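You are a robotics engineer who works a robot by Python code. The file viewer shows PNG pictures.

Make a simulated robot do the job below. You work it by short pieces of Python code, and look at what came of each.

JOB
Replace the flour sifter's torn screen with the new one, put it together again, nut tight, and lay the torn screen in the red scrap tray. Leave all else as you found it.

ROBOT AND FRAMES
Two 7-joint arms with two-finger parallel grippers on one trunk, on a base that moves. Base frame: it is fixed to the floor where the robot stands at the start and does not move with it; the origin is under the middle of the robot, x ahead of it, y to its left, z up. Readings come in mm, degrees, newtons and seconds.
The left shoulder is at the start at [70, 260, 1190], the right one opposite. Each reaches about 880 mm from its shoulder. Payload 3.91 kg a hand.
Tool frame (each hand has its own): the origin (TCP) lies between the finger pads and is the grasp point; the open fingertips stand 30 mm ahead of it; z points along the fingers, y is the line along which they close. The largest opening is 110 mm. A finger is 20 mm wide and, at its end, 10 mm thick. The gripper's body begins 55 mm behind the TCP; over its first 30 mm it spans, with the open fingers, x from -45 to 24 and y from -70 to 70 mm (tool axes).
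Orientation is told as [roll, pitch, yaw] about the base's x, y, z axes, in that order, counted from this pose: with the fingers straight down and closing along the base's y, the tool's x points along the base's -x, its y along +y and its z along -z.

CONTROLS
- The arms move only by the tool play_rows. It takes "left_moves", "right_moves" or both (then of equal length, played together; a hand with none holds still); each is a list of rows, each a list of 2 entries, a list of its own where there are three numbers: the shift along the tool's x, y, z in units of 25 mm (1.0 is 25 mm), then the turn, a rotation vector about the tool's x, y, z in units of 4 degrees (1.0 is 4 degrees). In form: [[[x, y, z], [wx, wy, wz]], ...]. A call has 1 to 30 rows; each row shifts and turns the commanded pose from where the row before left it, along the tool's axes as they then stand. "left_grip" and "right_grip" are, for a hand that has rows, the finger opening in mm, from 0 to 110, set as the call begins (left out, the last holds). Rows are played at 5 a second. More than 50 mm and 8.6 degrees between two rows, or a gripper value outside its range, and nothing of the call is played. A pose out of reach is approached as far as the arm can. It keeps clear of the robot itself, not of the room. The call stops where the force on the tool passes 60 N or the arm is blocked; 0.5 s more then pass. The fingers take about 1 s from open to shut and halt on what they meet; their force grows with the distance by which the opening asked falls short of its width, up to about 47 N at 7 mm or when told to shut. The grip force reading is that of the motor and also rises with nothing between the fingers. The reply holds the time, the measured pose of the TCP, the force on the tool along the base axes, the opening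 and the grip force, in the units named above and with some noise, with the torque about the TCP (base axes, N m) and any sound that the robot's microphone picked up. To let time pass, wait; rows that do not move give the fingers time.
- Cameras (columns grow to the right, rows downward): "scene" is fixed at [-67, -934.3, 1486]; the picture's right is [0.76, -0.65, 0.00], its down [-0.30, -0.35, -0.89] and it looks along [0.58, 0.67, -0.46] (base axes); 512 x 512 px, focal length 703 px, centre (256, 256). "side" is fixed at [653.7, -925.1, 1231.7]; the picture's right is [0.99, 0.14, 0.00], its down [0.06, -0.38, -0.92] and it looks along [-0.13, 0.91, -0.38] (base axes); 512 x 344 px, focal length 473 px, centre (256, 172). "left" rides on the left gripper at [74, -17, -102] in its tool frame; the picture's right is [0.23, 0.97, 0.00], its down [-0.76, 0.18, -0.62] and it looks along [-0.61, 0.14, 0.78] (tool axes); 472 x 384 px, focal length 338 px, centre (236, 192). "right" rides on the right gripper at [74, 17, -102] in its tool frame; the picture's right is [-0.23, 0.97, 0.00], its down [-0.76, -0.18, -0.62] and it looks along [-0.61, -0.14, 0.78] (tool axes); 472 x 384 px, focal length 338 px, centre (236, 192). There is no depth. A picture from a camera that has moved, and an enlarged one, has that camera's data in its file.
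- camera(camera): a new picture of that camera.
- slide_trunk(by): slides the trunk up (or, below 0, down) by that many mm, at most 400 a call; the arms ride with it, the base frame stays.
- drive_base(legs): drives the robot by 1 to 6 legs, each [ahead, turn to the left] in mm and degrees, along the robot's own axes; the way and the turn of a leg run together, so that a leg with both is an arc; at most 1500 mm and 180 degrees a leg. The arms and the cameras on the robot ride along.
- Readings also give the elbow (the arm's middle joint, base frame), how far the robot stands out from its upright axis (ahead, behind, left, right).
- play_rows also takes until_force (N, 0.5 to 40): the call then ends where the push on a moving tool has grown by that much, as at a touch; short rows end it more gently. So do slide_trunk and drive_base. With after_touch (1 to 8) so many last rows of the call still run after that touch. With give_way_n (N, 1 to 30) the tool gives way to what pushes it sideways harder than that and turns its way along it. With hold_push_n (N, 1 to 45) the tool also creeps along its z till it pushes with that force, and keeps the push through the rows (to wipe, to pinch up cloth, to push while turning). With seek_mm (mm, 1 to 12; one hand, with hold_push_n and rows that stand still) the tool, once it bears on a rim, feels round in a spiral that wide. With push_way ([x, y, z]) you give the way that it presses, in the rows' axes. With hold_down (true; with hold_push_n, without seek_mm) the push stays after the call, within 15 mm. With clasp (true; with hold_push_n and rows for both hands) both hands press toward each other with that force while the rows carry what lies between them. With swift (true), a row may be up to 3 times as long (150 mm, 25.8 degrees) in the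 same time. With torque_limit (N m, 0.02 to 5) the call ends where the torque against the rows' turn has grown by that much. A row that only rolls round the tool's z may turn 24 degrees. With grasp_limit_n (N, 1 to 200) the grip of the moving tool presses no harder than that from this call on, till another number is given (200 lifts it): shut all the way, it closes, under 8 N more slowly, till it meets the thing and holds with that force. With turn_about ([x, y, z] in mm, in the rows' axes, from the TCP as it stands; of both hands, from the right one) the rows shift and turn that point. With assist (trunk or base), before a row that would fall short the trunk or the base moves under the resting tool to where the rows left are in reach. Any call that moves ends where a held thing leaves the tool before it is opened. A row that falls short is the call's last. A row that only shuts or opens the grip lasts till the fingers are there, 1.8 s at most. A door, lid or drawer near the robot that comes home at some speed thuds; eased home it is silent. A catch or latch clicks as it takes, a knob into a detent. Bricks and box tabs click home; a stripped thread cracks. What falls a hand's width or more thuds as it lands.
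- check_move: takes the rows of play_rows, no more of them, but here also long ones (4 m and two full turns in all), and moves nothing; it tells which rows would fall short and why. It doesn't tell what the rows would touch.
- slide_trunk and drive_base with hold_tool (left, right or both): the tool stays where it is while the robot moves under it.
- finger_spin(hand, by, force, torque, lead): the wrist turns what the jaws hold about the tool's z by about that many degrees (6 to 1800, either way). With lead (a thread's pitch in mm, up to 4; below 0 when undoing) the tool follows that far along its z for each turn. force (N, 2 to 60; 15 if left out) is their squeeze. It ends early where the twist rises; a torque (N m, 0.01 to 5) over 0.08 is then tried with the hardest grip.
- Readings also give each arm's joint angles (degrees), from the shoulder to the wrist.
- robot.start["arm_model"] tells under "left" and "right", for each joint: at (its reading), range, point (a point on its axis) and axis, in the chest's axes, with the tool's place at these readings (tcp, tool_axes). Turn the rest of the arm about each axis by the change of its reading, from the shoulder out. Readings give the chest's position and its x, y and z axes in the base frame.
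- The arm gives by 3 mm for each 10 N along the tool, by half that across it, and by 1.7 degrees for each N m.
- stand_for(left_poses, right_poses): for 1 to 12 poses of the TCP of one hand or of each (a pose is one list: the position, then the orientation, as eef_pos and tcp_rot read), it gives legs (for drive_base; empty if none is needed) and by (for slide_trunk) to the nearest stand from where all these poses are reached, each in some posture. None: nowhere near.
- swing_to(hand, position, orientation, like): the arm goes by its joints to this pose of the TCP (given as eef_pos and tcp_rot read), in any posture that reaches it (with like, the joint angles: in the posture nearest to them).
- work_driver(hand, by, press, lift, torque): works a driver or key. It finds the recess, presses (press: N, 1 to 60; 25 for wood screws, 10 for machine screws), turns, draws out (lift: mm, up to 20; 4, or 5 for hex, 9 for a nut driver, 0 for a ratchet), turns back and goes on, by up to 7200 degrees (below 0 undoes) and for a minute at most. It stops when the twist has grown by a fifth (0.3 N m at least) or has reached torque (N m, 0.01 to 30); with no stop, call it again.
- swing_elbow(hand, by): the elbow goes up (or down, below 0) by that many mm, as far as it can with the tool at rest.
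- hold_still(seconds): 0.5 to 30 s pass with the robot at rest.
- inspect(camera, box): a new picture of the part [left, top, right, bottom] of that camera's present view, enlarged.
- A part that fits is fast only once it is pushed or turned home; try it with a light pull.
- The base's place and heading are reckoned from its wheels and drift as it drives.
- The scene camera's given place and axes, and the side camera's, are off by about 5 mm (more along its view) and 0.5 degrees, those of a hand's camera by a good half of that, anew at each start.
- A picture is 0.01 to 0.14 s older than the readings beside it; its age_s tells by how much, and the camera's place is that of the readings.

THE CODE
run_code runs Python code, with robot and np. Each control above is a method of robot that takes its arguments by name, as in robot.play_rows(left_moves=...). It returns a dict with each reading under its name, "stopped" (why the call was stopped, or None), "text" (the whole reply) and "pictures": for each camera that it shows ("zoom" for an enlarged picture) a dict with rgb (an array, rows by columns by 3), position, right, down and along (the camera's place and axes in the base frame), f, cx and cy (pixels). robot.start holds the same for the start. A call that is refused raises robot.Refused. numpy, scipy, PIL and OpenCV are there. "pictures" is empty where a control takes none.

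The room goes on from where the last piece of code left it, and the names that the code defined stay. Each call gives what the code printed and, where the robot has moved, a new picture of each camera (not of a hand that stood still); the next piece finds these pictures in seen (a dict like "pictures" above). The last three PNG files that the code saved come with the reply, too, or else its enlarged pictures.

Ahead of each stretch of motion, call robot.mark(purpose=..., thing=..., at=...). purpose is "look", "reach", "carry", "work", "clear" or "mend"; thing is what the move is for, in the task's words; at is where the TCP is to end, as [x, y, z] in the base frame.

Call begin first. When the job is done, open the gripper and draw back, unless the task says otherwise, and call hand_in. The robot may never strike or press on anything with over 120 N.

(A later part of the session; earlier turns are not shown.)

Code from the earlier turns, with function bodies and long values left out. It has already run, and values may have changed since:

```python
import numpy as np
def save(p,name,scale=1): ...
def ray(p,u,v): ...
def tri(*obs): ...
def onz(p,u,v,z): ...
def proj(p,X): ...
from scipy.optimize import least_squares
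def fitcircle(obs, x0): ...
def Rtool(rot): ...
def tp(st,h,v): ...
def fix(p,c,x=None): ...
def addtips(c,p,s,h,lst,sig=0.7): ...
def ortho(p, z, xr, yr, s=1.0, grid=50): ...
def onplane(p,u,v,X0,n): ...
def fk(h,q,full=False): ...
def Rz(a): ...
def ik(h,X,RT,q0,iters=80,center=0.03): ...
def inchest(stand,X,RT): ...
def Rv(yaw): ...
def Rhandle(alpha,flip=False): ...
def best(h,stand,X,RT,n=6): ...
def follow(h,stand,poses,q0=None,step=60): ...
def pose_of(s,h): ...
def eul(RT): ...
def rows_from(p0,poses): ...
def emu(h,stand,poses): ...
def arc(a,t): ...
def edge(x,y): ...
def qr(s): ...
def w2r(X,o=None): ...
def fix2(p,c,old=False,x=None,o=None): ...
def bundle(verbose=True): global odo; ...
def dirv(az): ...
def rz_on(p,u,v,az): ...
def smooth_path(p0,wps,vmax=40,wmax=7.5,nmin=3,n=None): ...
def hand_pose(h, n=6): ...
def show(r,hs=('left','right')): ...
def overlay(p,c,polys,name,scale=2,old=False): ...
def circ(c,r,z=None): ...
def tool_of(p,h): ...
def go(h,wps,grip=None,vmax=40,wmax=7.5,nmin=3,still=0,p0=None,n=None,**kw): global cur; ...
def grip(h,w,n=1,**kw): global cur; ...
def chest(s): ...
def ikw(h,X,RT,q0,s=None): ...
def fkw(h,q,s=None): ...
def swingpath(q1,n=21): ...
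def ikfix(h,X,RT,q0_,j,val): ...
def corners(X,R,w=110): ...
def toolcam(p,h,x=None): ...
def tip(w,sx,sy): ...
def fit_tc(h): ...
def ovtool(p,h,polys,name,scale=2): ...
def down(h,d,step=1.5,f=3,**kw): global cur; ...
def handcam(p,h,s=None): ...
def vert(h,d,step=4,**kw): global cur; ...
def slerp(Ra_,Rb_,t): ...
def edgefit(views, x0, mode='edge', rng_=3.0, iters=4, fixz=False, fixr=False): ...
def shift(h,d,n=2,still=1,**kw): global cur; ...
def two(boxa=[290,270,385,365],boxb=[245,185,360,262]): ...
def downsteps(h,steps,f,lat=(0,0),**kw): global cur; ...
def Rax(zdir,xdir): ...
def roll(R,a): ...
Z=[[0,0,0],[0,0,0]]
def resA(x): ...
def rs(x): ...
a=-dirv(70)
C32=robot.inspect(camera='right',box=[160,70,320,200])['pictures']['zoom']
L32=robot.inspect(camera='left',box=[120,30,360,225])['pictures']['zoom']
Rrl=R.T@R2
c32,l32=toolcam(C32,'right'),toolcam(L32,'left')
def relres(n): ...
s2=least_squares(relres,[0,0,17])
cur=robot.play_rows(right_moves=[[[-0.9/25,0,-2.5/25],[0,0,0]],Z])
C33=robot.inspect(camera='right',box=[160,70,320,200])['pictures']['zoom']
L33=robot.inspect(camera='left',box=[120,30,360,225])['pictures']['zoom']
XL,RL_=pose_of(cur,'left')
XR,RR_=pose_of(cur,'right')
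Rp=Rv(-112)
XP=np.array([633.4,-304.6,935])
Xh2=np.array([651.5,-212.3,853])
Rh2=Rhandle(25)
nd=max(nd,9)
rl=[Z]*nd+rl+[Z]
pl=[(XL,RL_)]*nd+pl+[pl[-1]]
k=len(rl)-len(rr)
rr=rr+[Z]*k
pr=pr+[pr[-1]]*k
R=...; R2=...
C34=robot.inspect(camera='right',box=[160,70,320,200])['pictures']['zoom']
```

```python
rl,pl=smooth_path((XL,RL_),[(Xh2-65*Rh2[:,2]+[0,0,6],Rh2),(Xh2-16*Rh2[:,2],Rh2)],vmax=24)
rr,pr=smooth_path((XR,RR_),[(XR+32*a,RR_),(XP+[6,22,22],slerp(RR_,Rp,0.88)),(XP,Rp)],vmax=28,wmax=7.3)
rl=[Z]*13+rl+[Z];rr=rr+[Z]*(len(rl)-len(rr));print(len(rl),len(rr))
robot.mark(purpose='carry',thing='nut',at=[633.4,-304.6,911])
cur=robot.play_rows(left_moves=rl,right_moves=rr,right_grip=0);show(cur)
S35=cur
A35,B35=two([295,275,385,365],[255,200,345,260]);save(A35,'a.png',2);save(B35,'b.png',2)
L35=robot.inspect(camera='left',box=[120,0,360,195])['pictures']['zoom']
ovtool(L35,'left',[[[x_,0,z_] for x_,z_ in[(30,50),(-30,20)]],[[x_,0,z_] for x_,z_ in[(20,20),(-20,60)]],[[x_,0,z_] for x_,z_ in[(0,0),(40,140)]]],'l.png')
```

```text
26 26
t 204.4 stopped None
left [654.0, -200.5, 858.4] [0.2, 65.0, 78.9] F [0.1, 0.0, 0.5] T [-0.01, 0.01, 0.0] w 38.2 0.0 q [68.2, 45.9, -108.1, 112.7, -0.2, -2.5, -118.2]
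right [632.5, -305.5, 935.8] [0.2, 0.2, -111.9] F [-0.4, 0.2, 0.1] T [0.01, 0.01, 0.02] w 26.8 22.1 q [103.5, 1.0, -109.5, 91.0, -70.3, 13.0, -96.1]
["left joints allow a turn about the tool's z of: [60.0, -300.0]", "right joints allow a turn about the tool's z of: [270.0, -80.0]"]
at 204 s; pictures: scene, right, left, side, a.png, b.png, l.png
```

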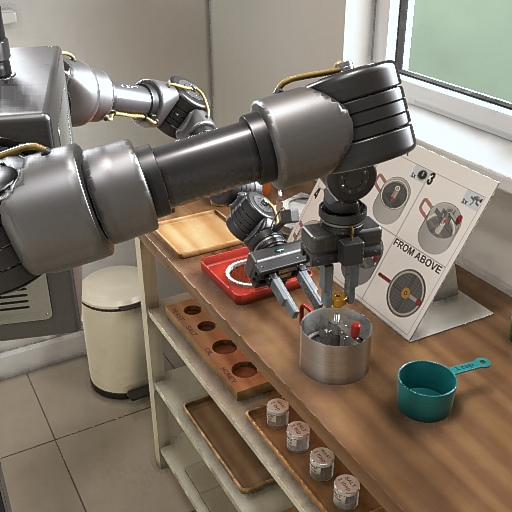

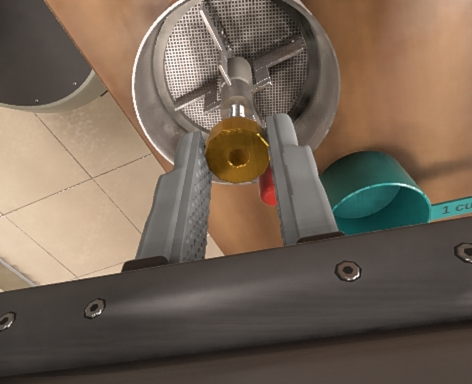

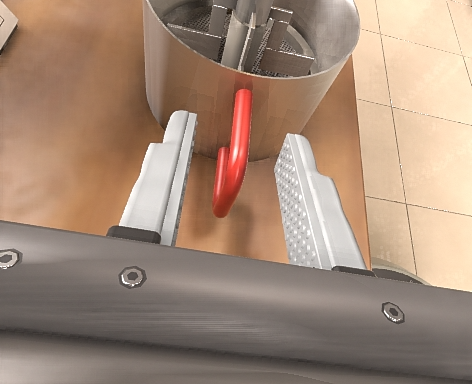

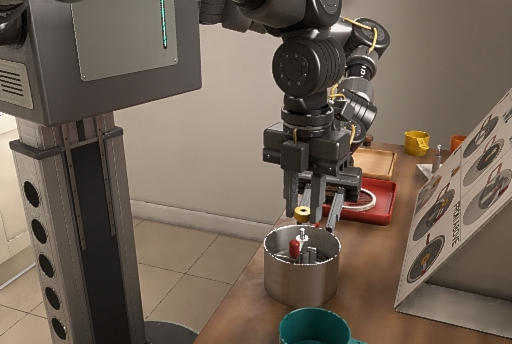

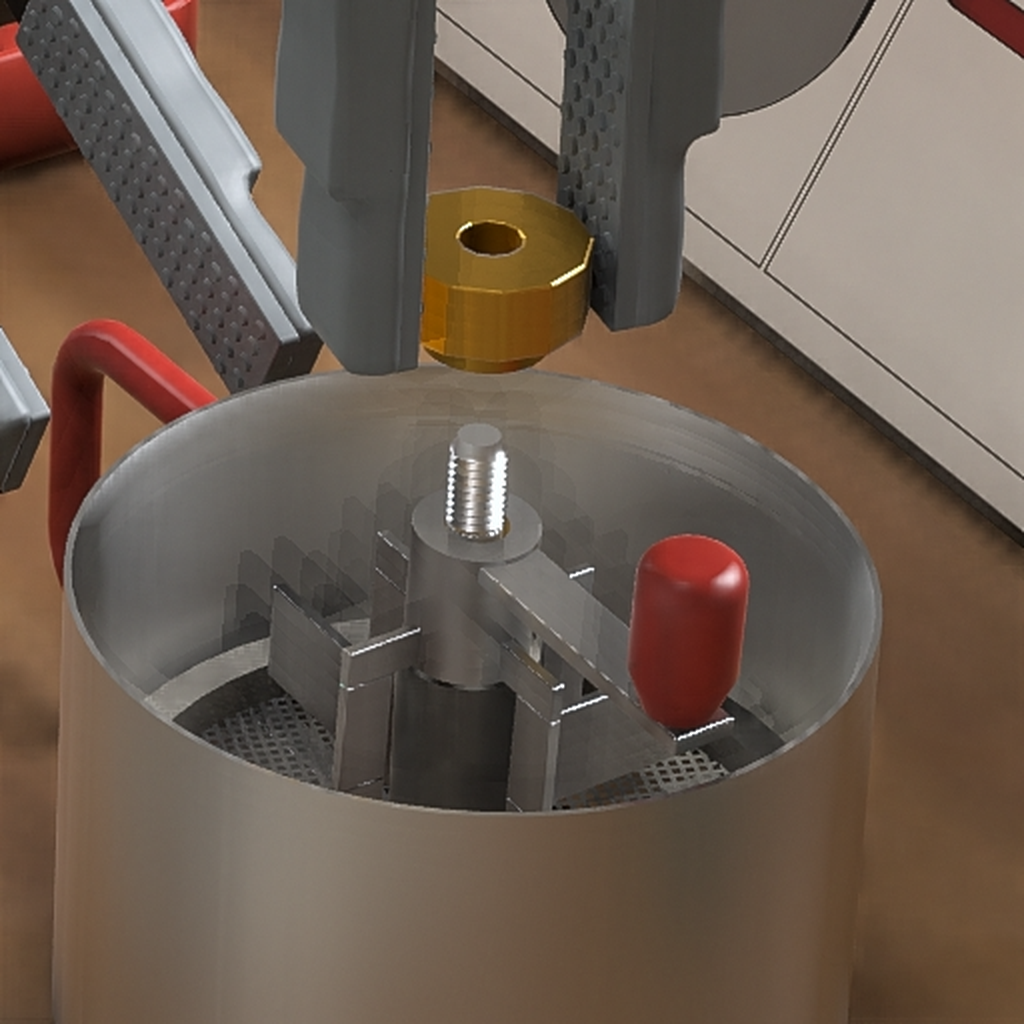

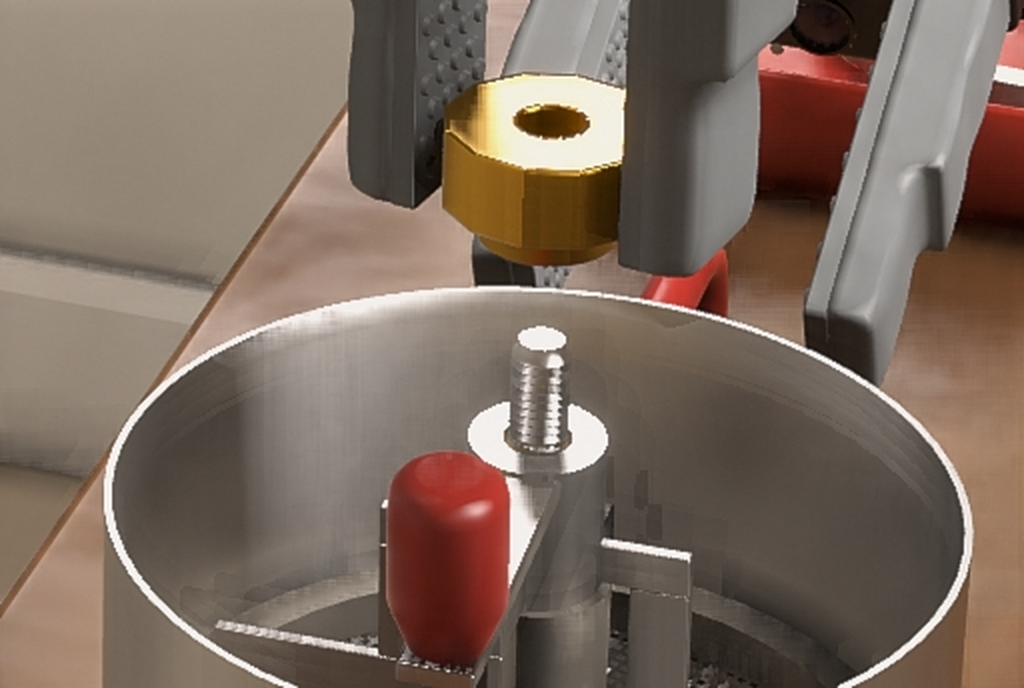

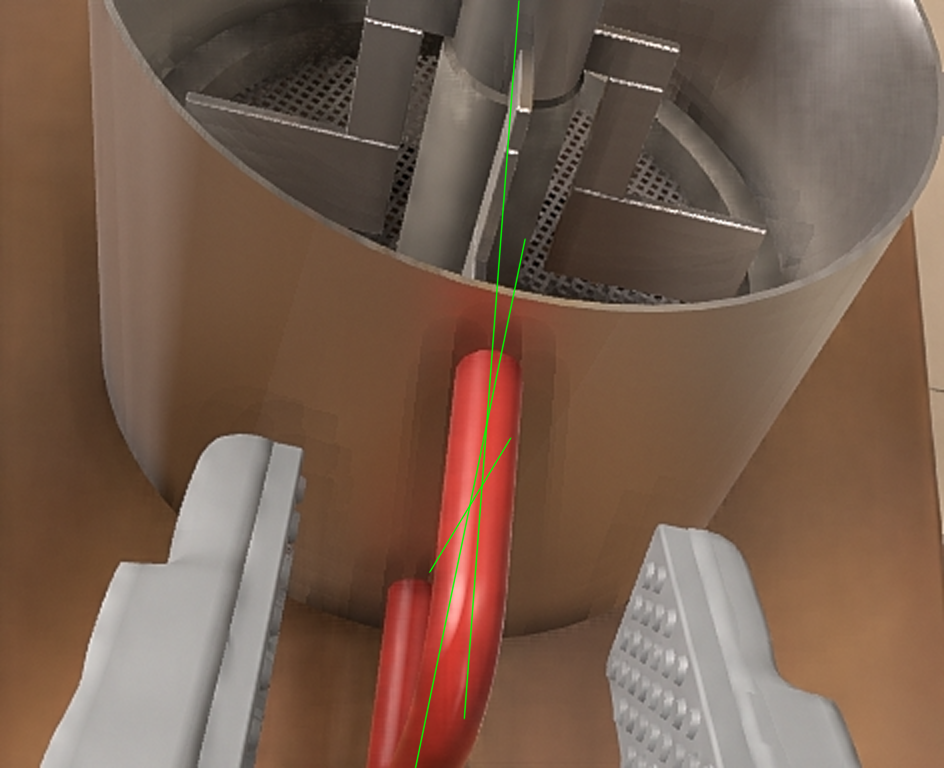

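```python
l35=handcam(L35,'left');X,R=pose_of(cur,'left')
for u,v in[(488,368),(480,470),(470,600)]:
    P=onz(l35,u/2,v/2,853);print(P,'tool',R.T@(P-X))
a35,b35=fix2(A35,'scene'),fix2(B35,'side')
print('nut',tri((a35,491/2,238/2),(b35,552/2,121/2)),'post',tri((a35,480/2,436/2),(b35,542/2,338/2)))
```

```text
[ 645.16 -248.81  853.  ] tool [15.86 -0.79 46.78]
[ 647.66 -234.16  853.  ] tool [ 9.58 -0.38 33.32]
[ 650.53 -217.23  853.  ] tool [ 2.33  0.12 17.77]
nut (array([ 633.18, -305.2 ,  917.77]), [0.1269881328220492, 0.1269881328220781]) post (array([ 632.86, -305.41,  886.34]), [0.01322250083358548, 0.013222500833406241])
at 204 s; pictures: none, as the robot has not moved
```

```python
robot.mark(purpose='reach',thing="flour sifter's handle",at=[651.7,-212.5,852.7])
cur=robot.play_rows(left_moves=[[[0,-0.1/25,d_/25],[0,0,0]] for d_ in(4.5,5.5,3.4)]+[Z],left_grip=20);show(cur,['left'])
grip('left',0,grasp_limit_n=200)
show(cur,['right'])
A36,B36=two([295,275,385,365],[255,200,345,260]);save(A36,'a.png',2);save(B36,'b.png',2)
```

```text
t 205.4 stopped None
left [650.8, -212.0, 853.8] [0.3, 65.0, 79.3] F [0.0, 0.0, 0.1] T [-0.02, -0.02, 0.03] w 22.0 0.1 q [67.4, 44.1, -107.7, 111.8, 0.1, -3.9, -118.0]
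["left joints allow a turn about the tool's z of: [60.0, -300.0]"]
t 206.0 stopped None
left [651.2, -212.1, 853.7] [0.5, 65.0, 79.4] F [-0.2, -0.4, 0.1] T [-0.09, 0.04, 0.01] w 7.7 47.1 q [67.4, 44.1, -107.7, 111.8, 0.1, -3.9, -118.0]
["left joints allow a turn about the tool's z of: [60.0, -300.0]"]
t 206.0 stopped None
right [632.5, -305.6, 935.8] [0.2, 0.2, -111.9] F [0.1, 0.4, 0.0] T [-0.02, -0.03, 0.0] w 26.8 22.4 q [103.5, 1.0, -109.5, 91.0, -70.3, 13.0, -96.1]
["left joints allow a turn about the tool's z of: [60.0, -300.0]"]
at 206 s; pictures: scene, left, side, a.png, b.png
```

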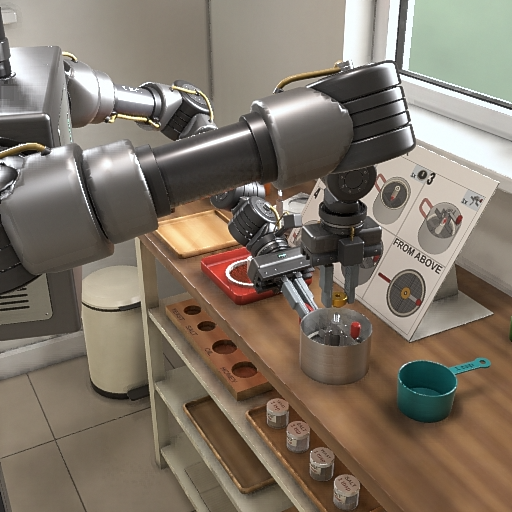

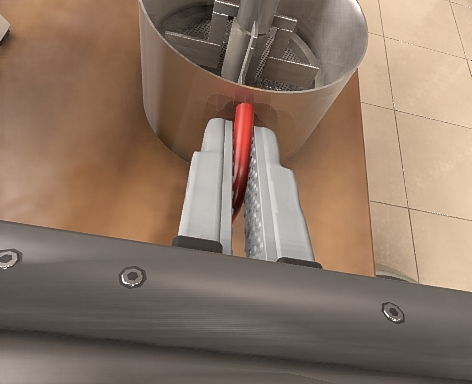

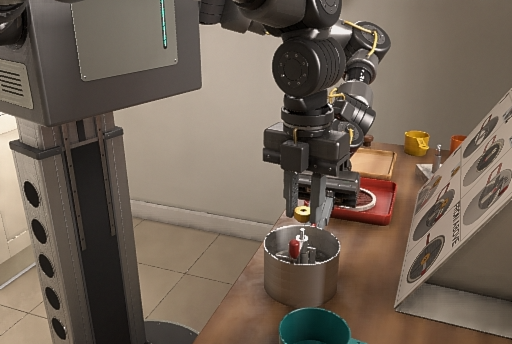

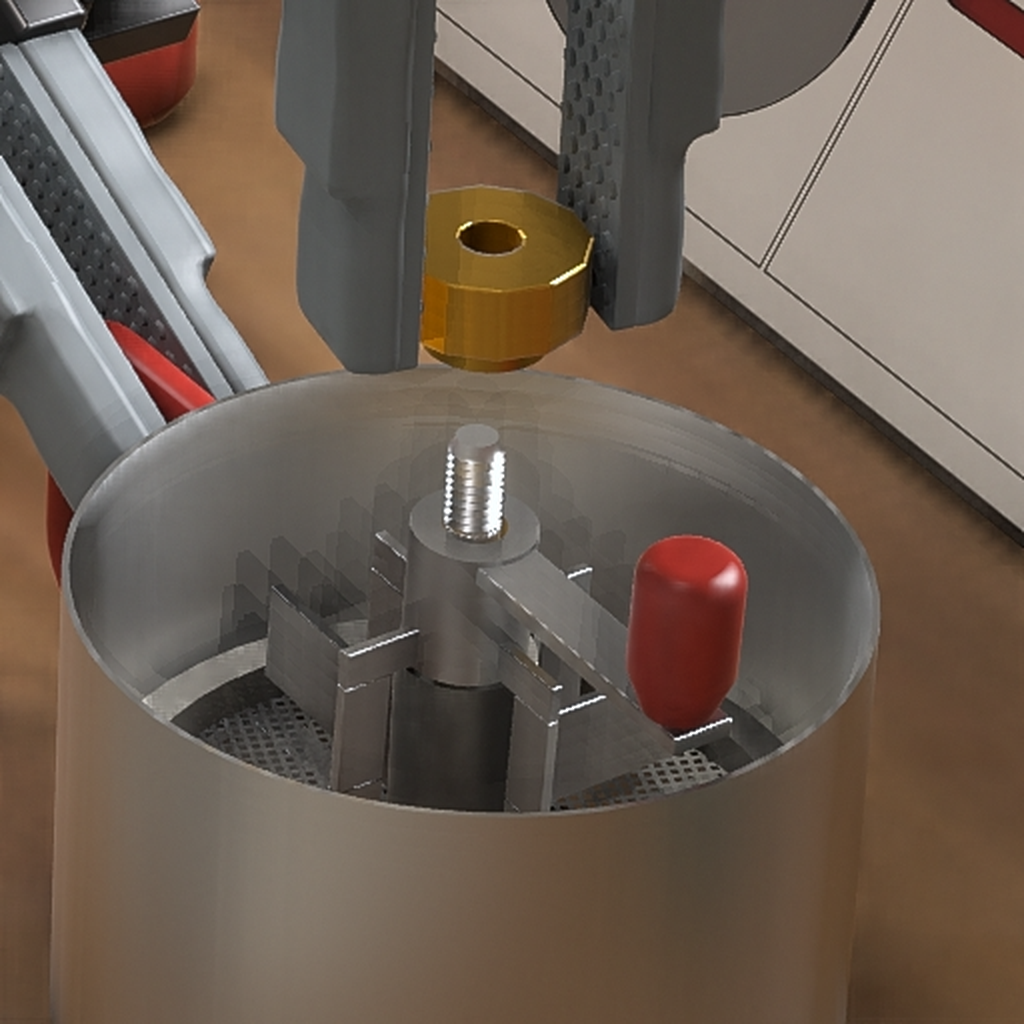

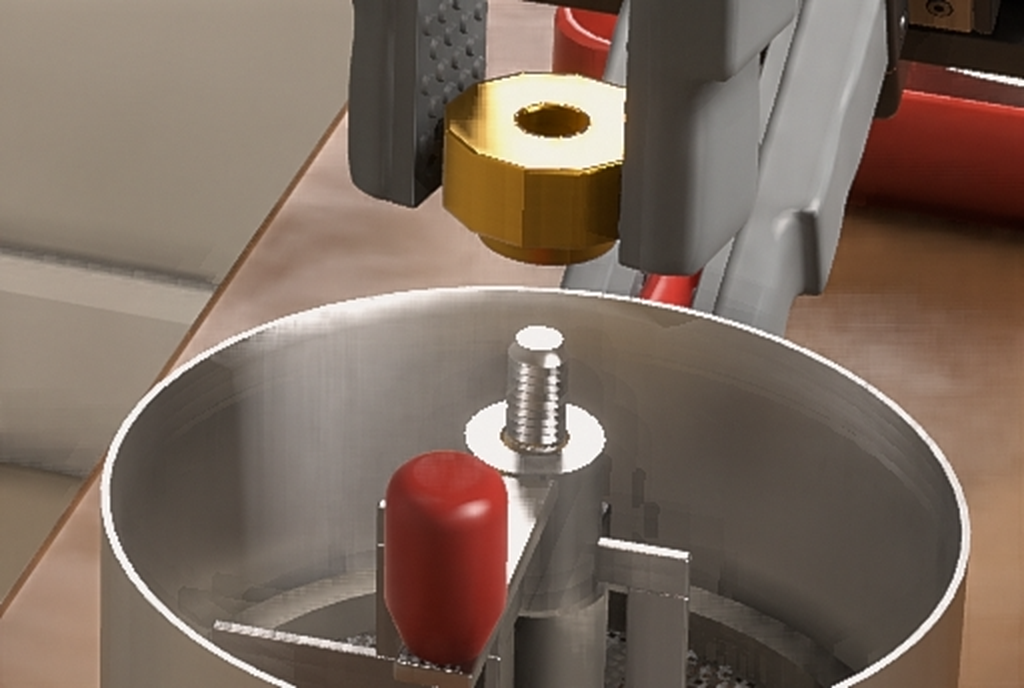

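```python
robot.mark(purpose='carry',thing='nut',at=[632,-305.7,911])
X,R=pose_of(cur,'right')
steps=[4,4,4]+[1.5]*11
rows=[[list(map(float,R.T@np.array([-0.35*(i<2),-0.1*(i<2),-s_])/25)),[0,0,0]] for i,s_ in enumerate(steps)]
cur=robot.play_rows(right_moves=rows,right_grip=0,until_force=3);show(cur)
A37,B37=two([295,275,385,365],[255,200,345,260]);save(A37,'a.png',2);save(B37,'b.png',2)
C37=robot.inspect(camera='right',box=[160,70,320,200])['pictures']['zoom']
ovtool(C37,'right',[circ([0,0,17.4],13.8),[[0,0,17.4]]],'c.png')
```

```text
t 209.1 stopped stopped in row 13 (right hand): the force on the tool changed by as much as was asked; the commanded pose now lies on the row's line, as far along as the tool got
left [651.2, -212.2, 853.7] [0.1, 64.9, 79.4] F [0.9, 0.9, 2.1] T [0.29, -0.05, 0.07] w 7.7 47.0 q [67.4, 44.0, -107.7, 111.8, 0.1, -4.0, -118.0]
right [633.6, -305.7, 911.3] [0.2, 0.2, -111.9] F [-0.3, 0.5, 1.8] T [0.03, 0.01, 0.0] w 26.8 22.3 q [101.0, 0.6, -110.9, 90.2, -69.0, 10.8, -96.6]
["right joints allow a turn about the tool's z of: [270.0, -80.0]", "stopped in row 13 (right hand): the force on the tool changed by as much as was asked; the commanded pose now lies on the row's line, as far along as the tool got"]
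at 209 s; pictures: scene, right, side, a.png, b.png, c.png
```

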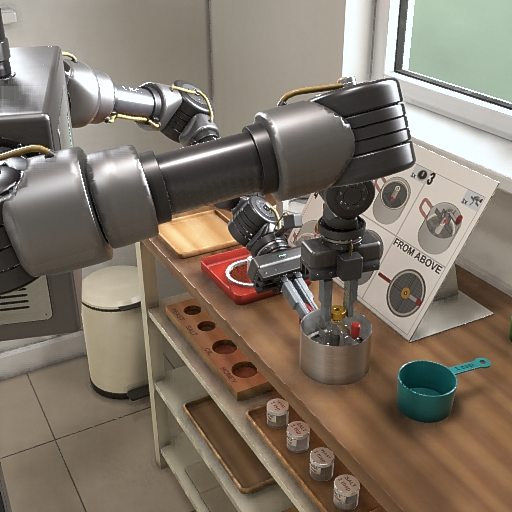

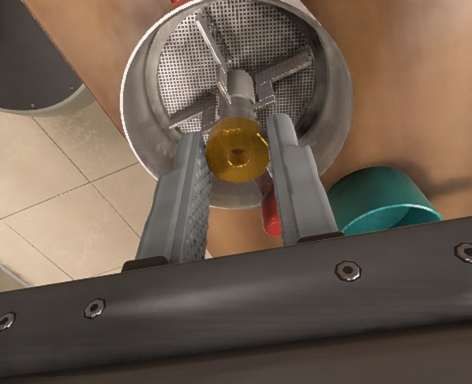

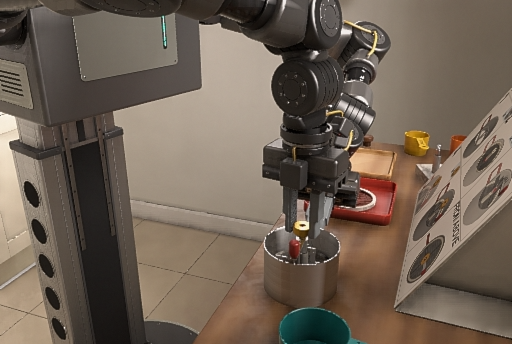

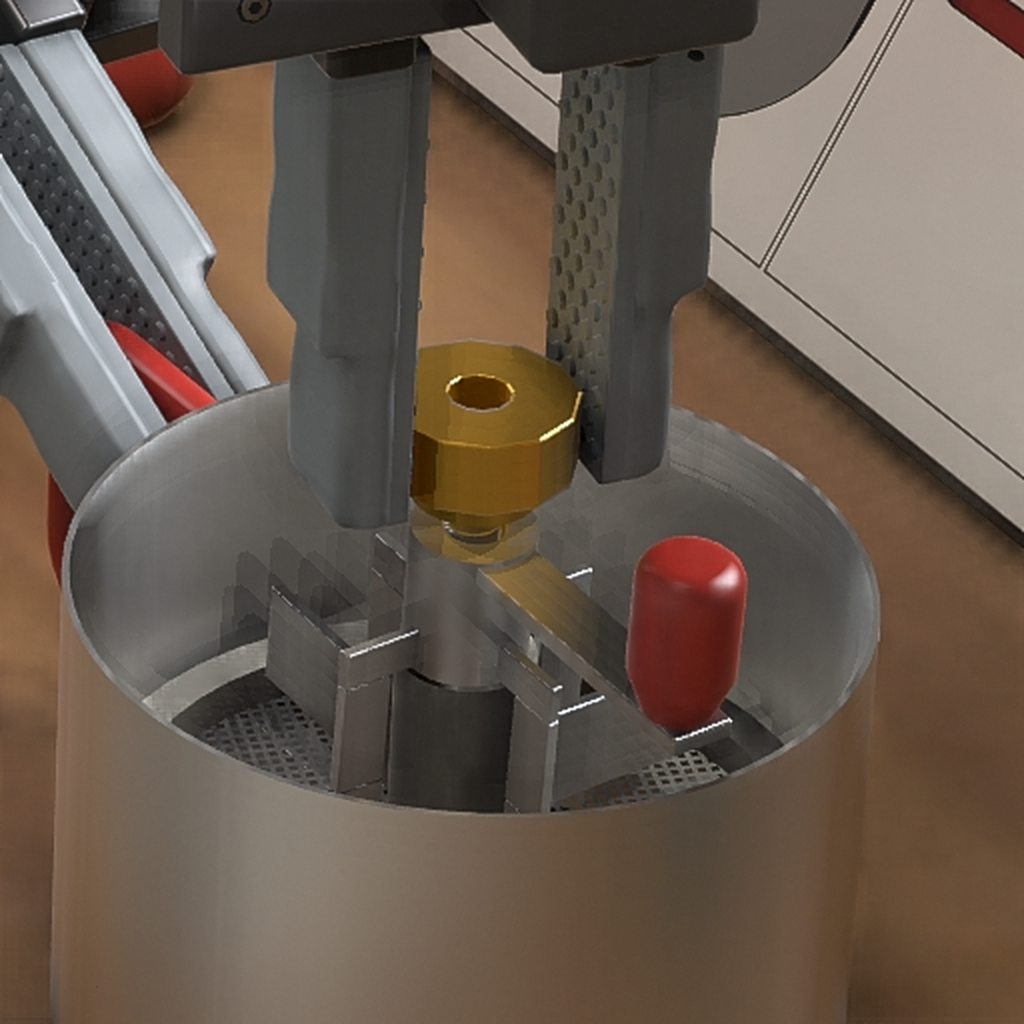

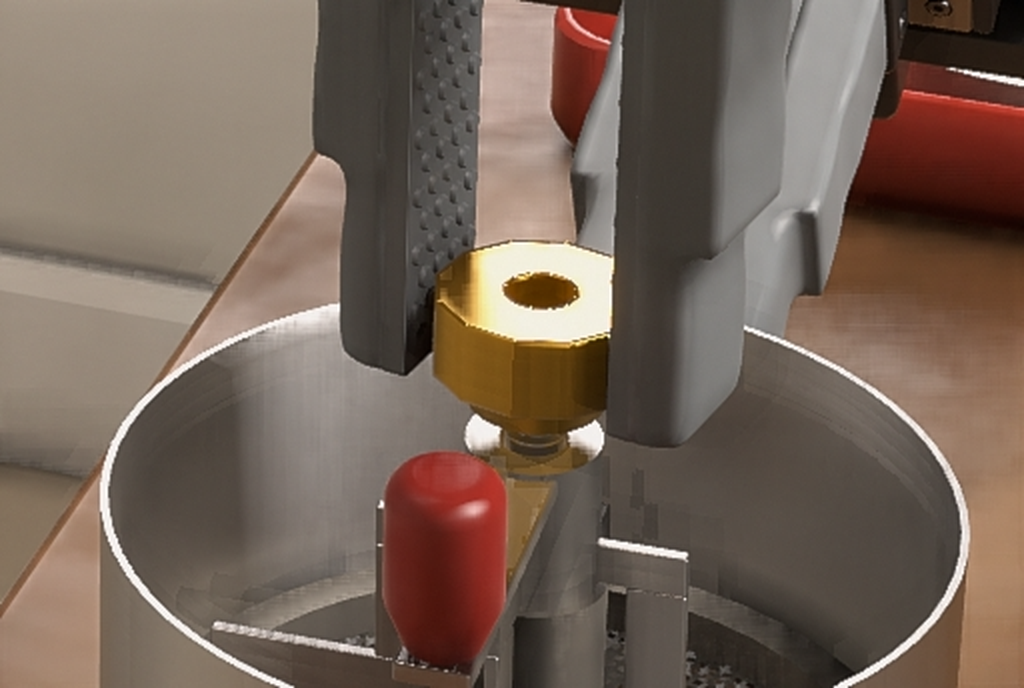

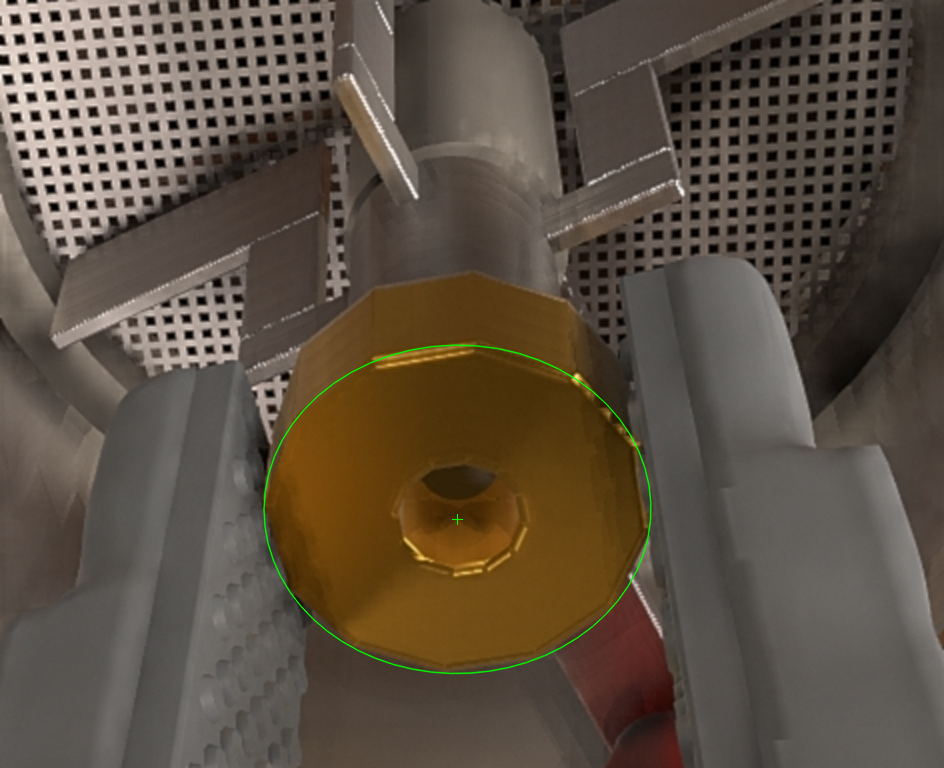

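```python
robot.mark(purpose='work',thing='nut',at=[633,-305.5,906])
ang=[6,12]+[16]*14+[10,5]
rows=[[[0,0,0],[0,0,a_/4]] for a_ in ang];print(sum(ang),robot.check_move(right_moves=rows)['text'])
cur=robot.play_rows(right_moves=rows,right_grip=0,hold_push_n=4,torque_limit=0.2);show(cur)
A38,B38=two([295,275,385,365],[255,200,345,260]);save(A38,'a.png',2);save(B38,'b.png',2)
```

```text
257 every row is in reach
t 213.2 stopped None
left [651.1, -212.0, 853.7] [0.1, 65.0, 79.5] F [0.4, -1.4, 1.1] T [0.22, -0.11, 0.0] w 7.7 47.5 q [67.4, 44.1, -107.7, 111.8, 0.2, -3.9, -118.0]
right [633.5, -305.9, 910.1] [0.1, -0.1, -9.3] F [-0.7, -0.1, 4.0] T [0.04, 0.02, 0.04] w 26.8 22.5 q [91.3, 2.4, -95.1, 86.5, -84.9, 1.5, 155.3]
["right joints allow a turn about the tool's z of: [10.0, -350.0]"]
at 213 s; pictures: scene, right, side, a.png, b.png
```

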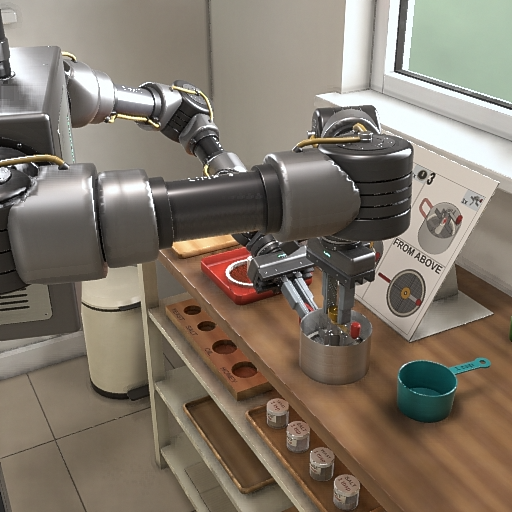

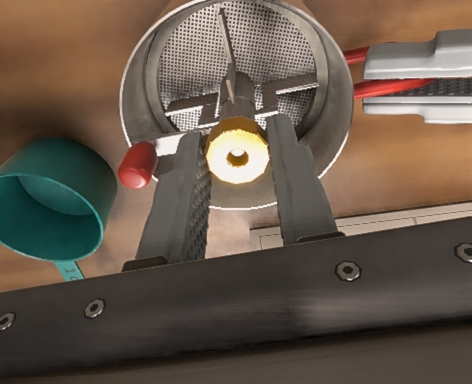

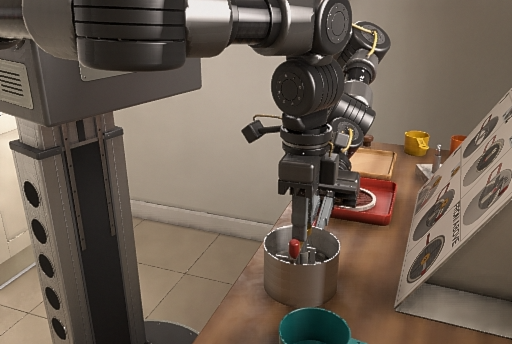

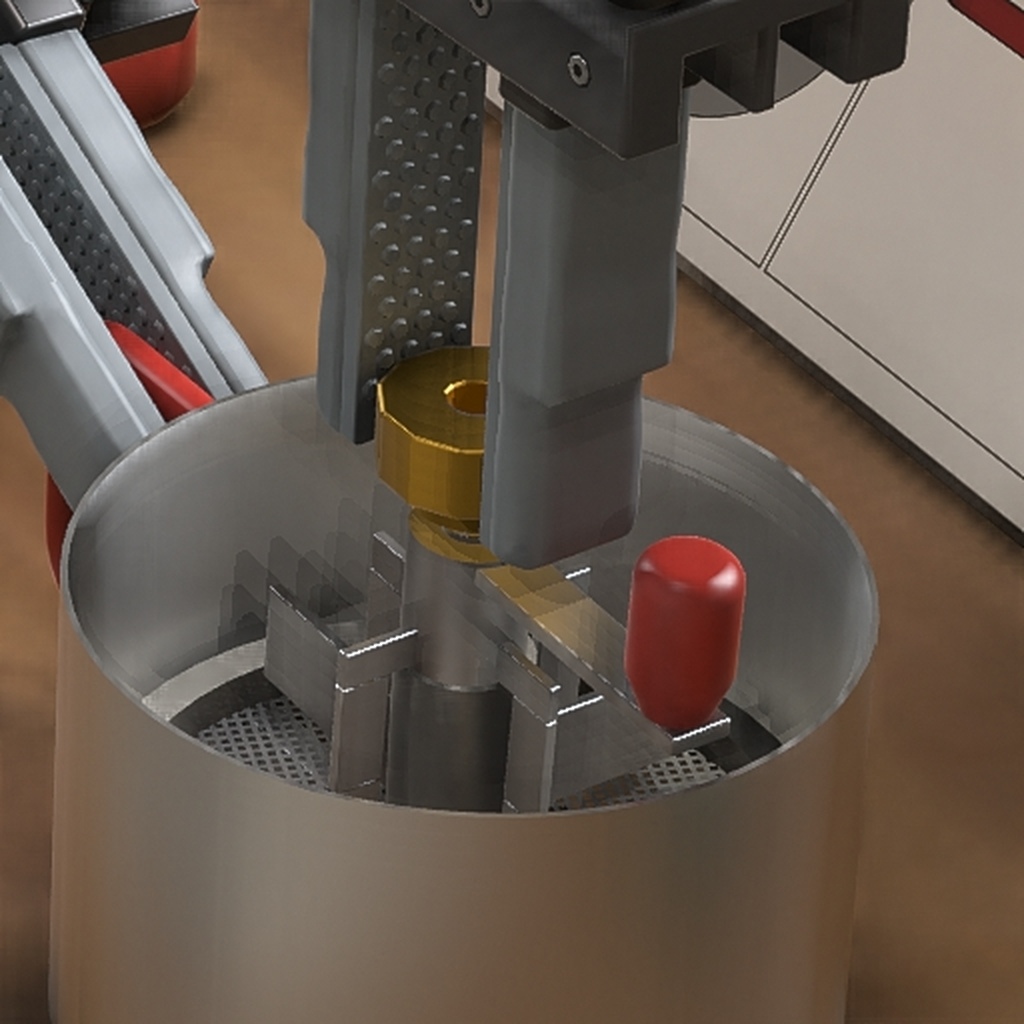

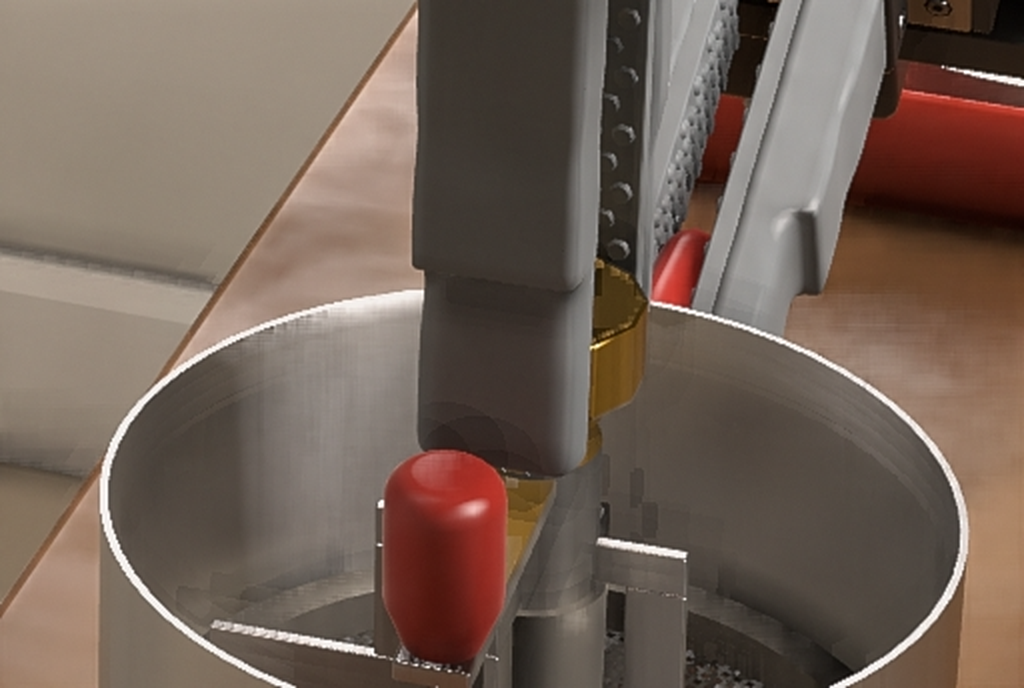

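```python
cur=robot.finger_spin(hand='right',by=1500,force=20,torque=0.5,lead=1.25);show(cur)
A39,B39=two([295,275,385,365],[255,205,345,265]);save(A39,'a.png',2);save(B39,'b.png',2)
C39=robot.inspect(camera='right',box=[160,70,320,200])['pictures']['zoom']
ovtool(C39,'right',[circ([0,0,17.4],13.8),[[0,0,17.4]]],'c.png')
```

```text
t 280.1 stopped None
left [651.0, -212.1, 853.7] [0.1, 65.0, 79.4] F [-0.1, -1.6, 0.9] T [0.05, -0.03, 0.02] w 7.7 47.0 q [67.8, 44.2, -107.6, 112.2, -0.2, -4.0, -117.7]
right [632.5, -305.4, 906.7] [-0.7, -0.3, 0.2] F [0.1, 0.5, -0.3] T [-0.01, 0.03, -0.02] w 42.0 0.0 q [92.3, 2.0, -97.0, 87.2, -83.6, 2.0, 146.9]
['fingers rolled: 1070.0', 'strokes: 7']
at 280 s; pictures: scene, right, side, a.png, b.png, c.png
```

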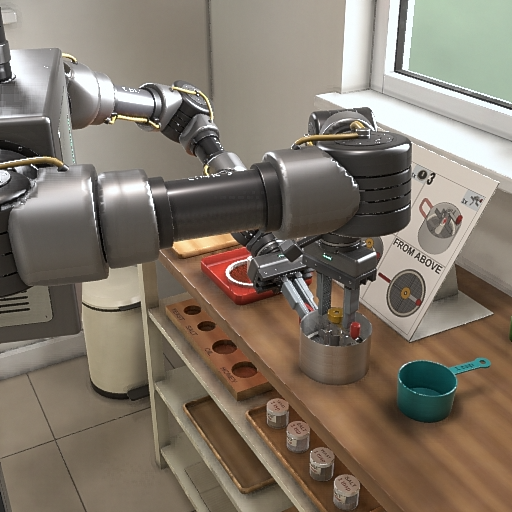

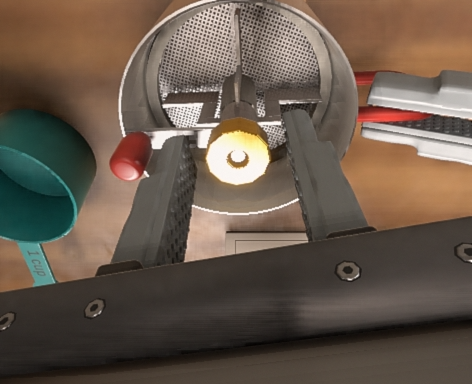

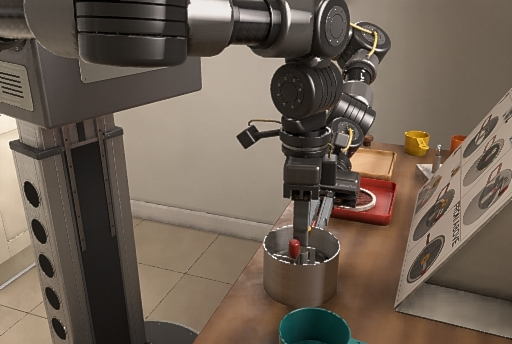

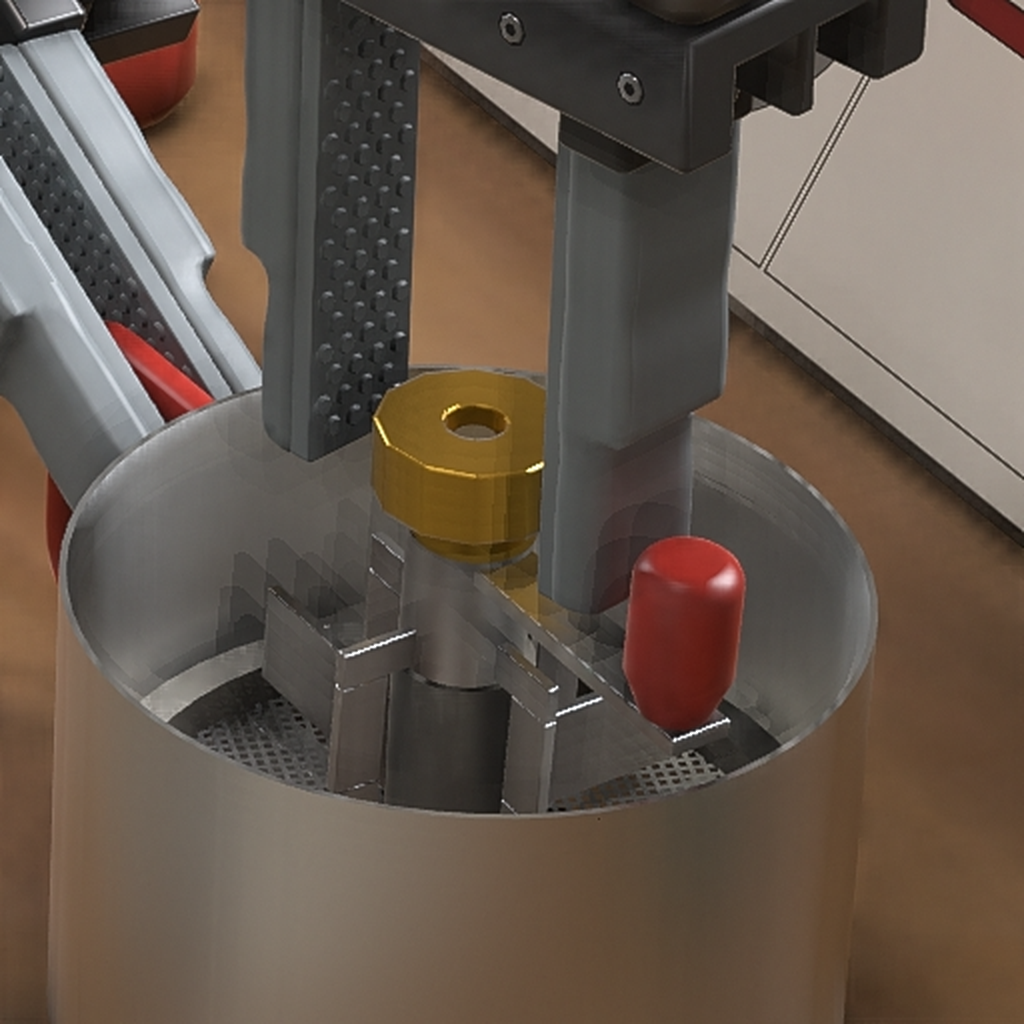

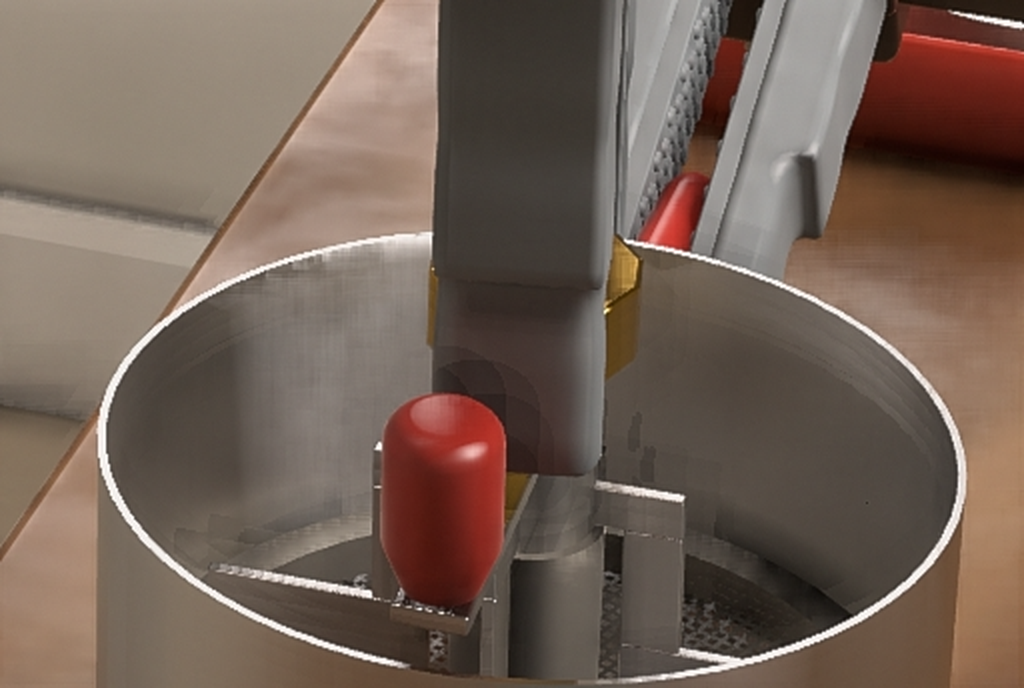

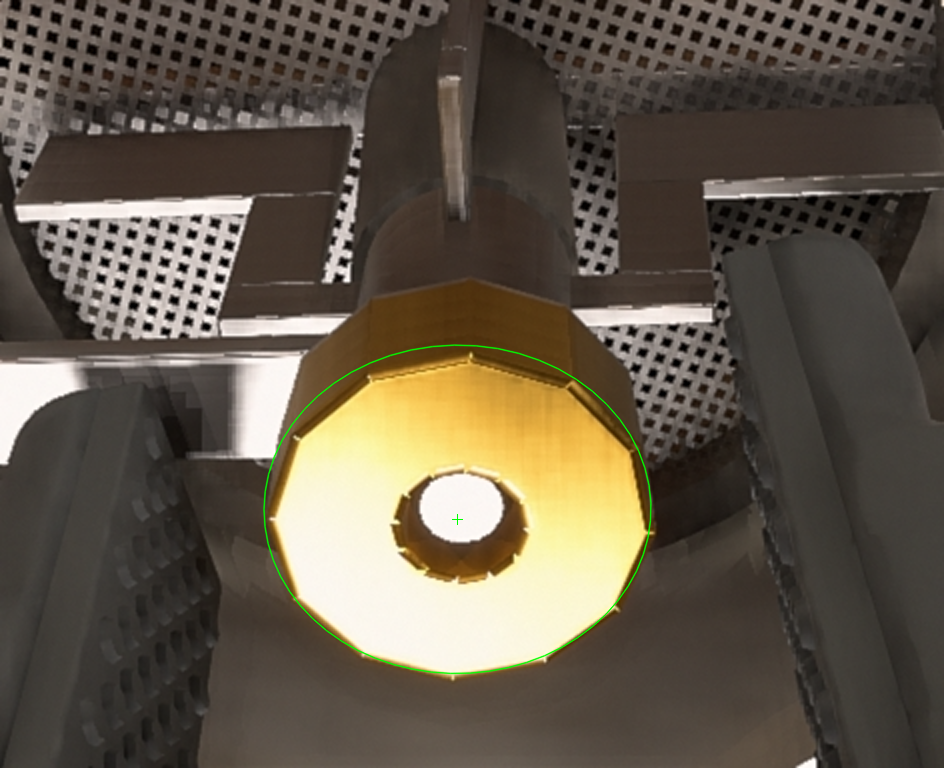

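```python
cur=robot.finger_spin(hand='right',by=540,force=20,torque=0.5,lead=1.25);show(cur)
A40,B40=two([295,275,385,365],[255,205,345,265]);save(A40,'a.png',2);save(B40,'b.png',2)
C40=robot.inspect(camera='right',box=[160,70,320,200])['pictures']['zoom']
ovtool(C40,'right',[circ([0,0,17.4],13.8),[[0,0,17.4]]],'c.png')
```

```text
t 314.2 stopped the twist at the wrist rose to the torque asked for
left [650.9, -212.0, 853.6] [0.2, 65.0, 79.4] F [-0.8, -0.2, -0.3] T [0.19, -0.07, -0.02] w 7.7 46.7 q [67.8, 44.2, -107.6, 112.1, -0.2, -3.9, -117.8]
right [632.6, -304.7, 905.2] [0.1, 0.7, 89.8] F [-0.4, 1.4, 0.8] T [-0.01, -0.02, 0.01] w 41.8 0.0 q [93.2, 1.8, -98.7, 87.1, -82.2, 3.2, 57.4]
['fingers rolled: 266.0', 'strokes: 4', 'stopped: the twist at the wrist rose to the torque asked for']
at 314 s; pictures: scene, right, side, a.png, b.png, c.png
```

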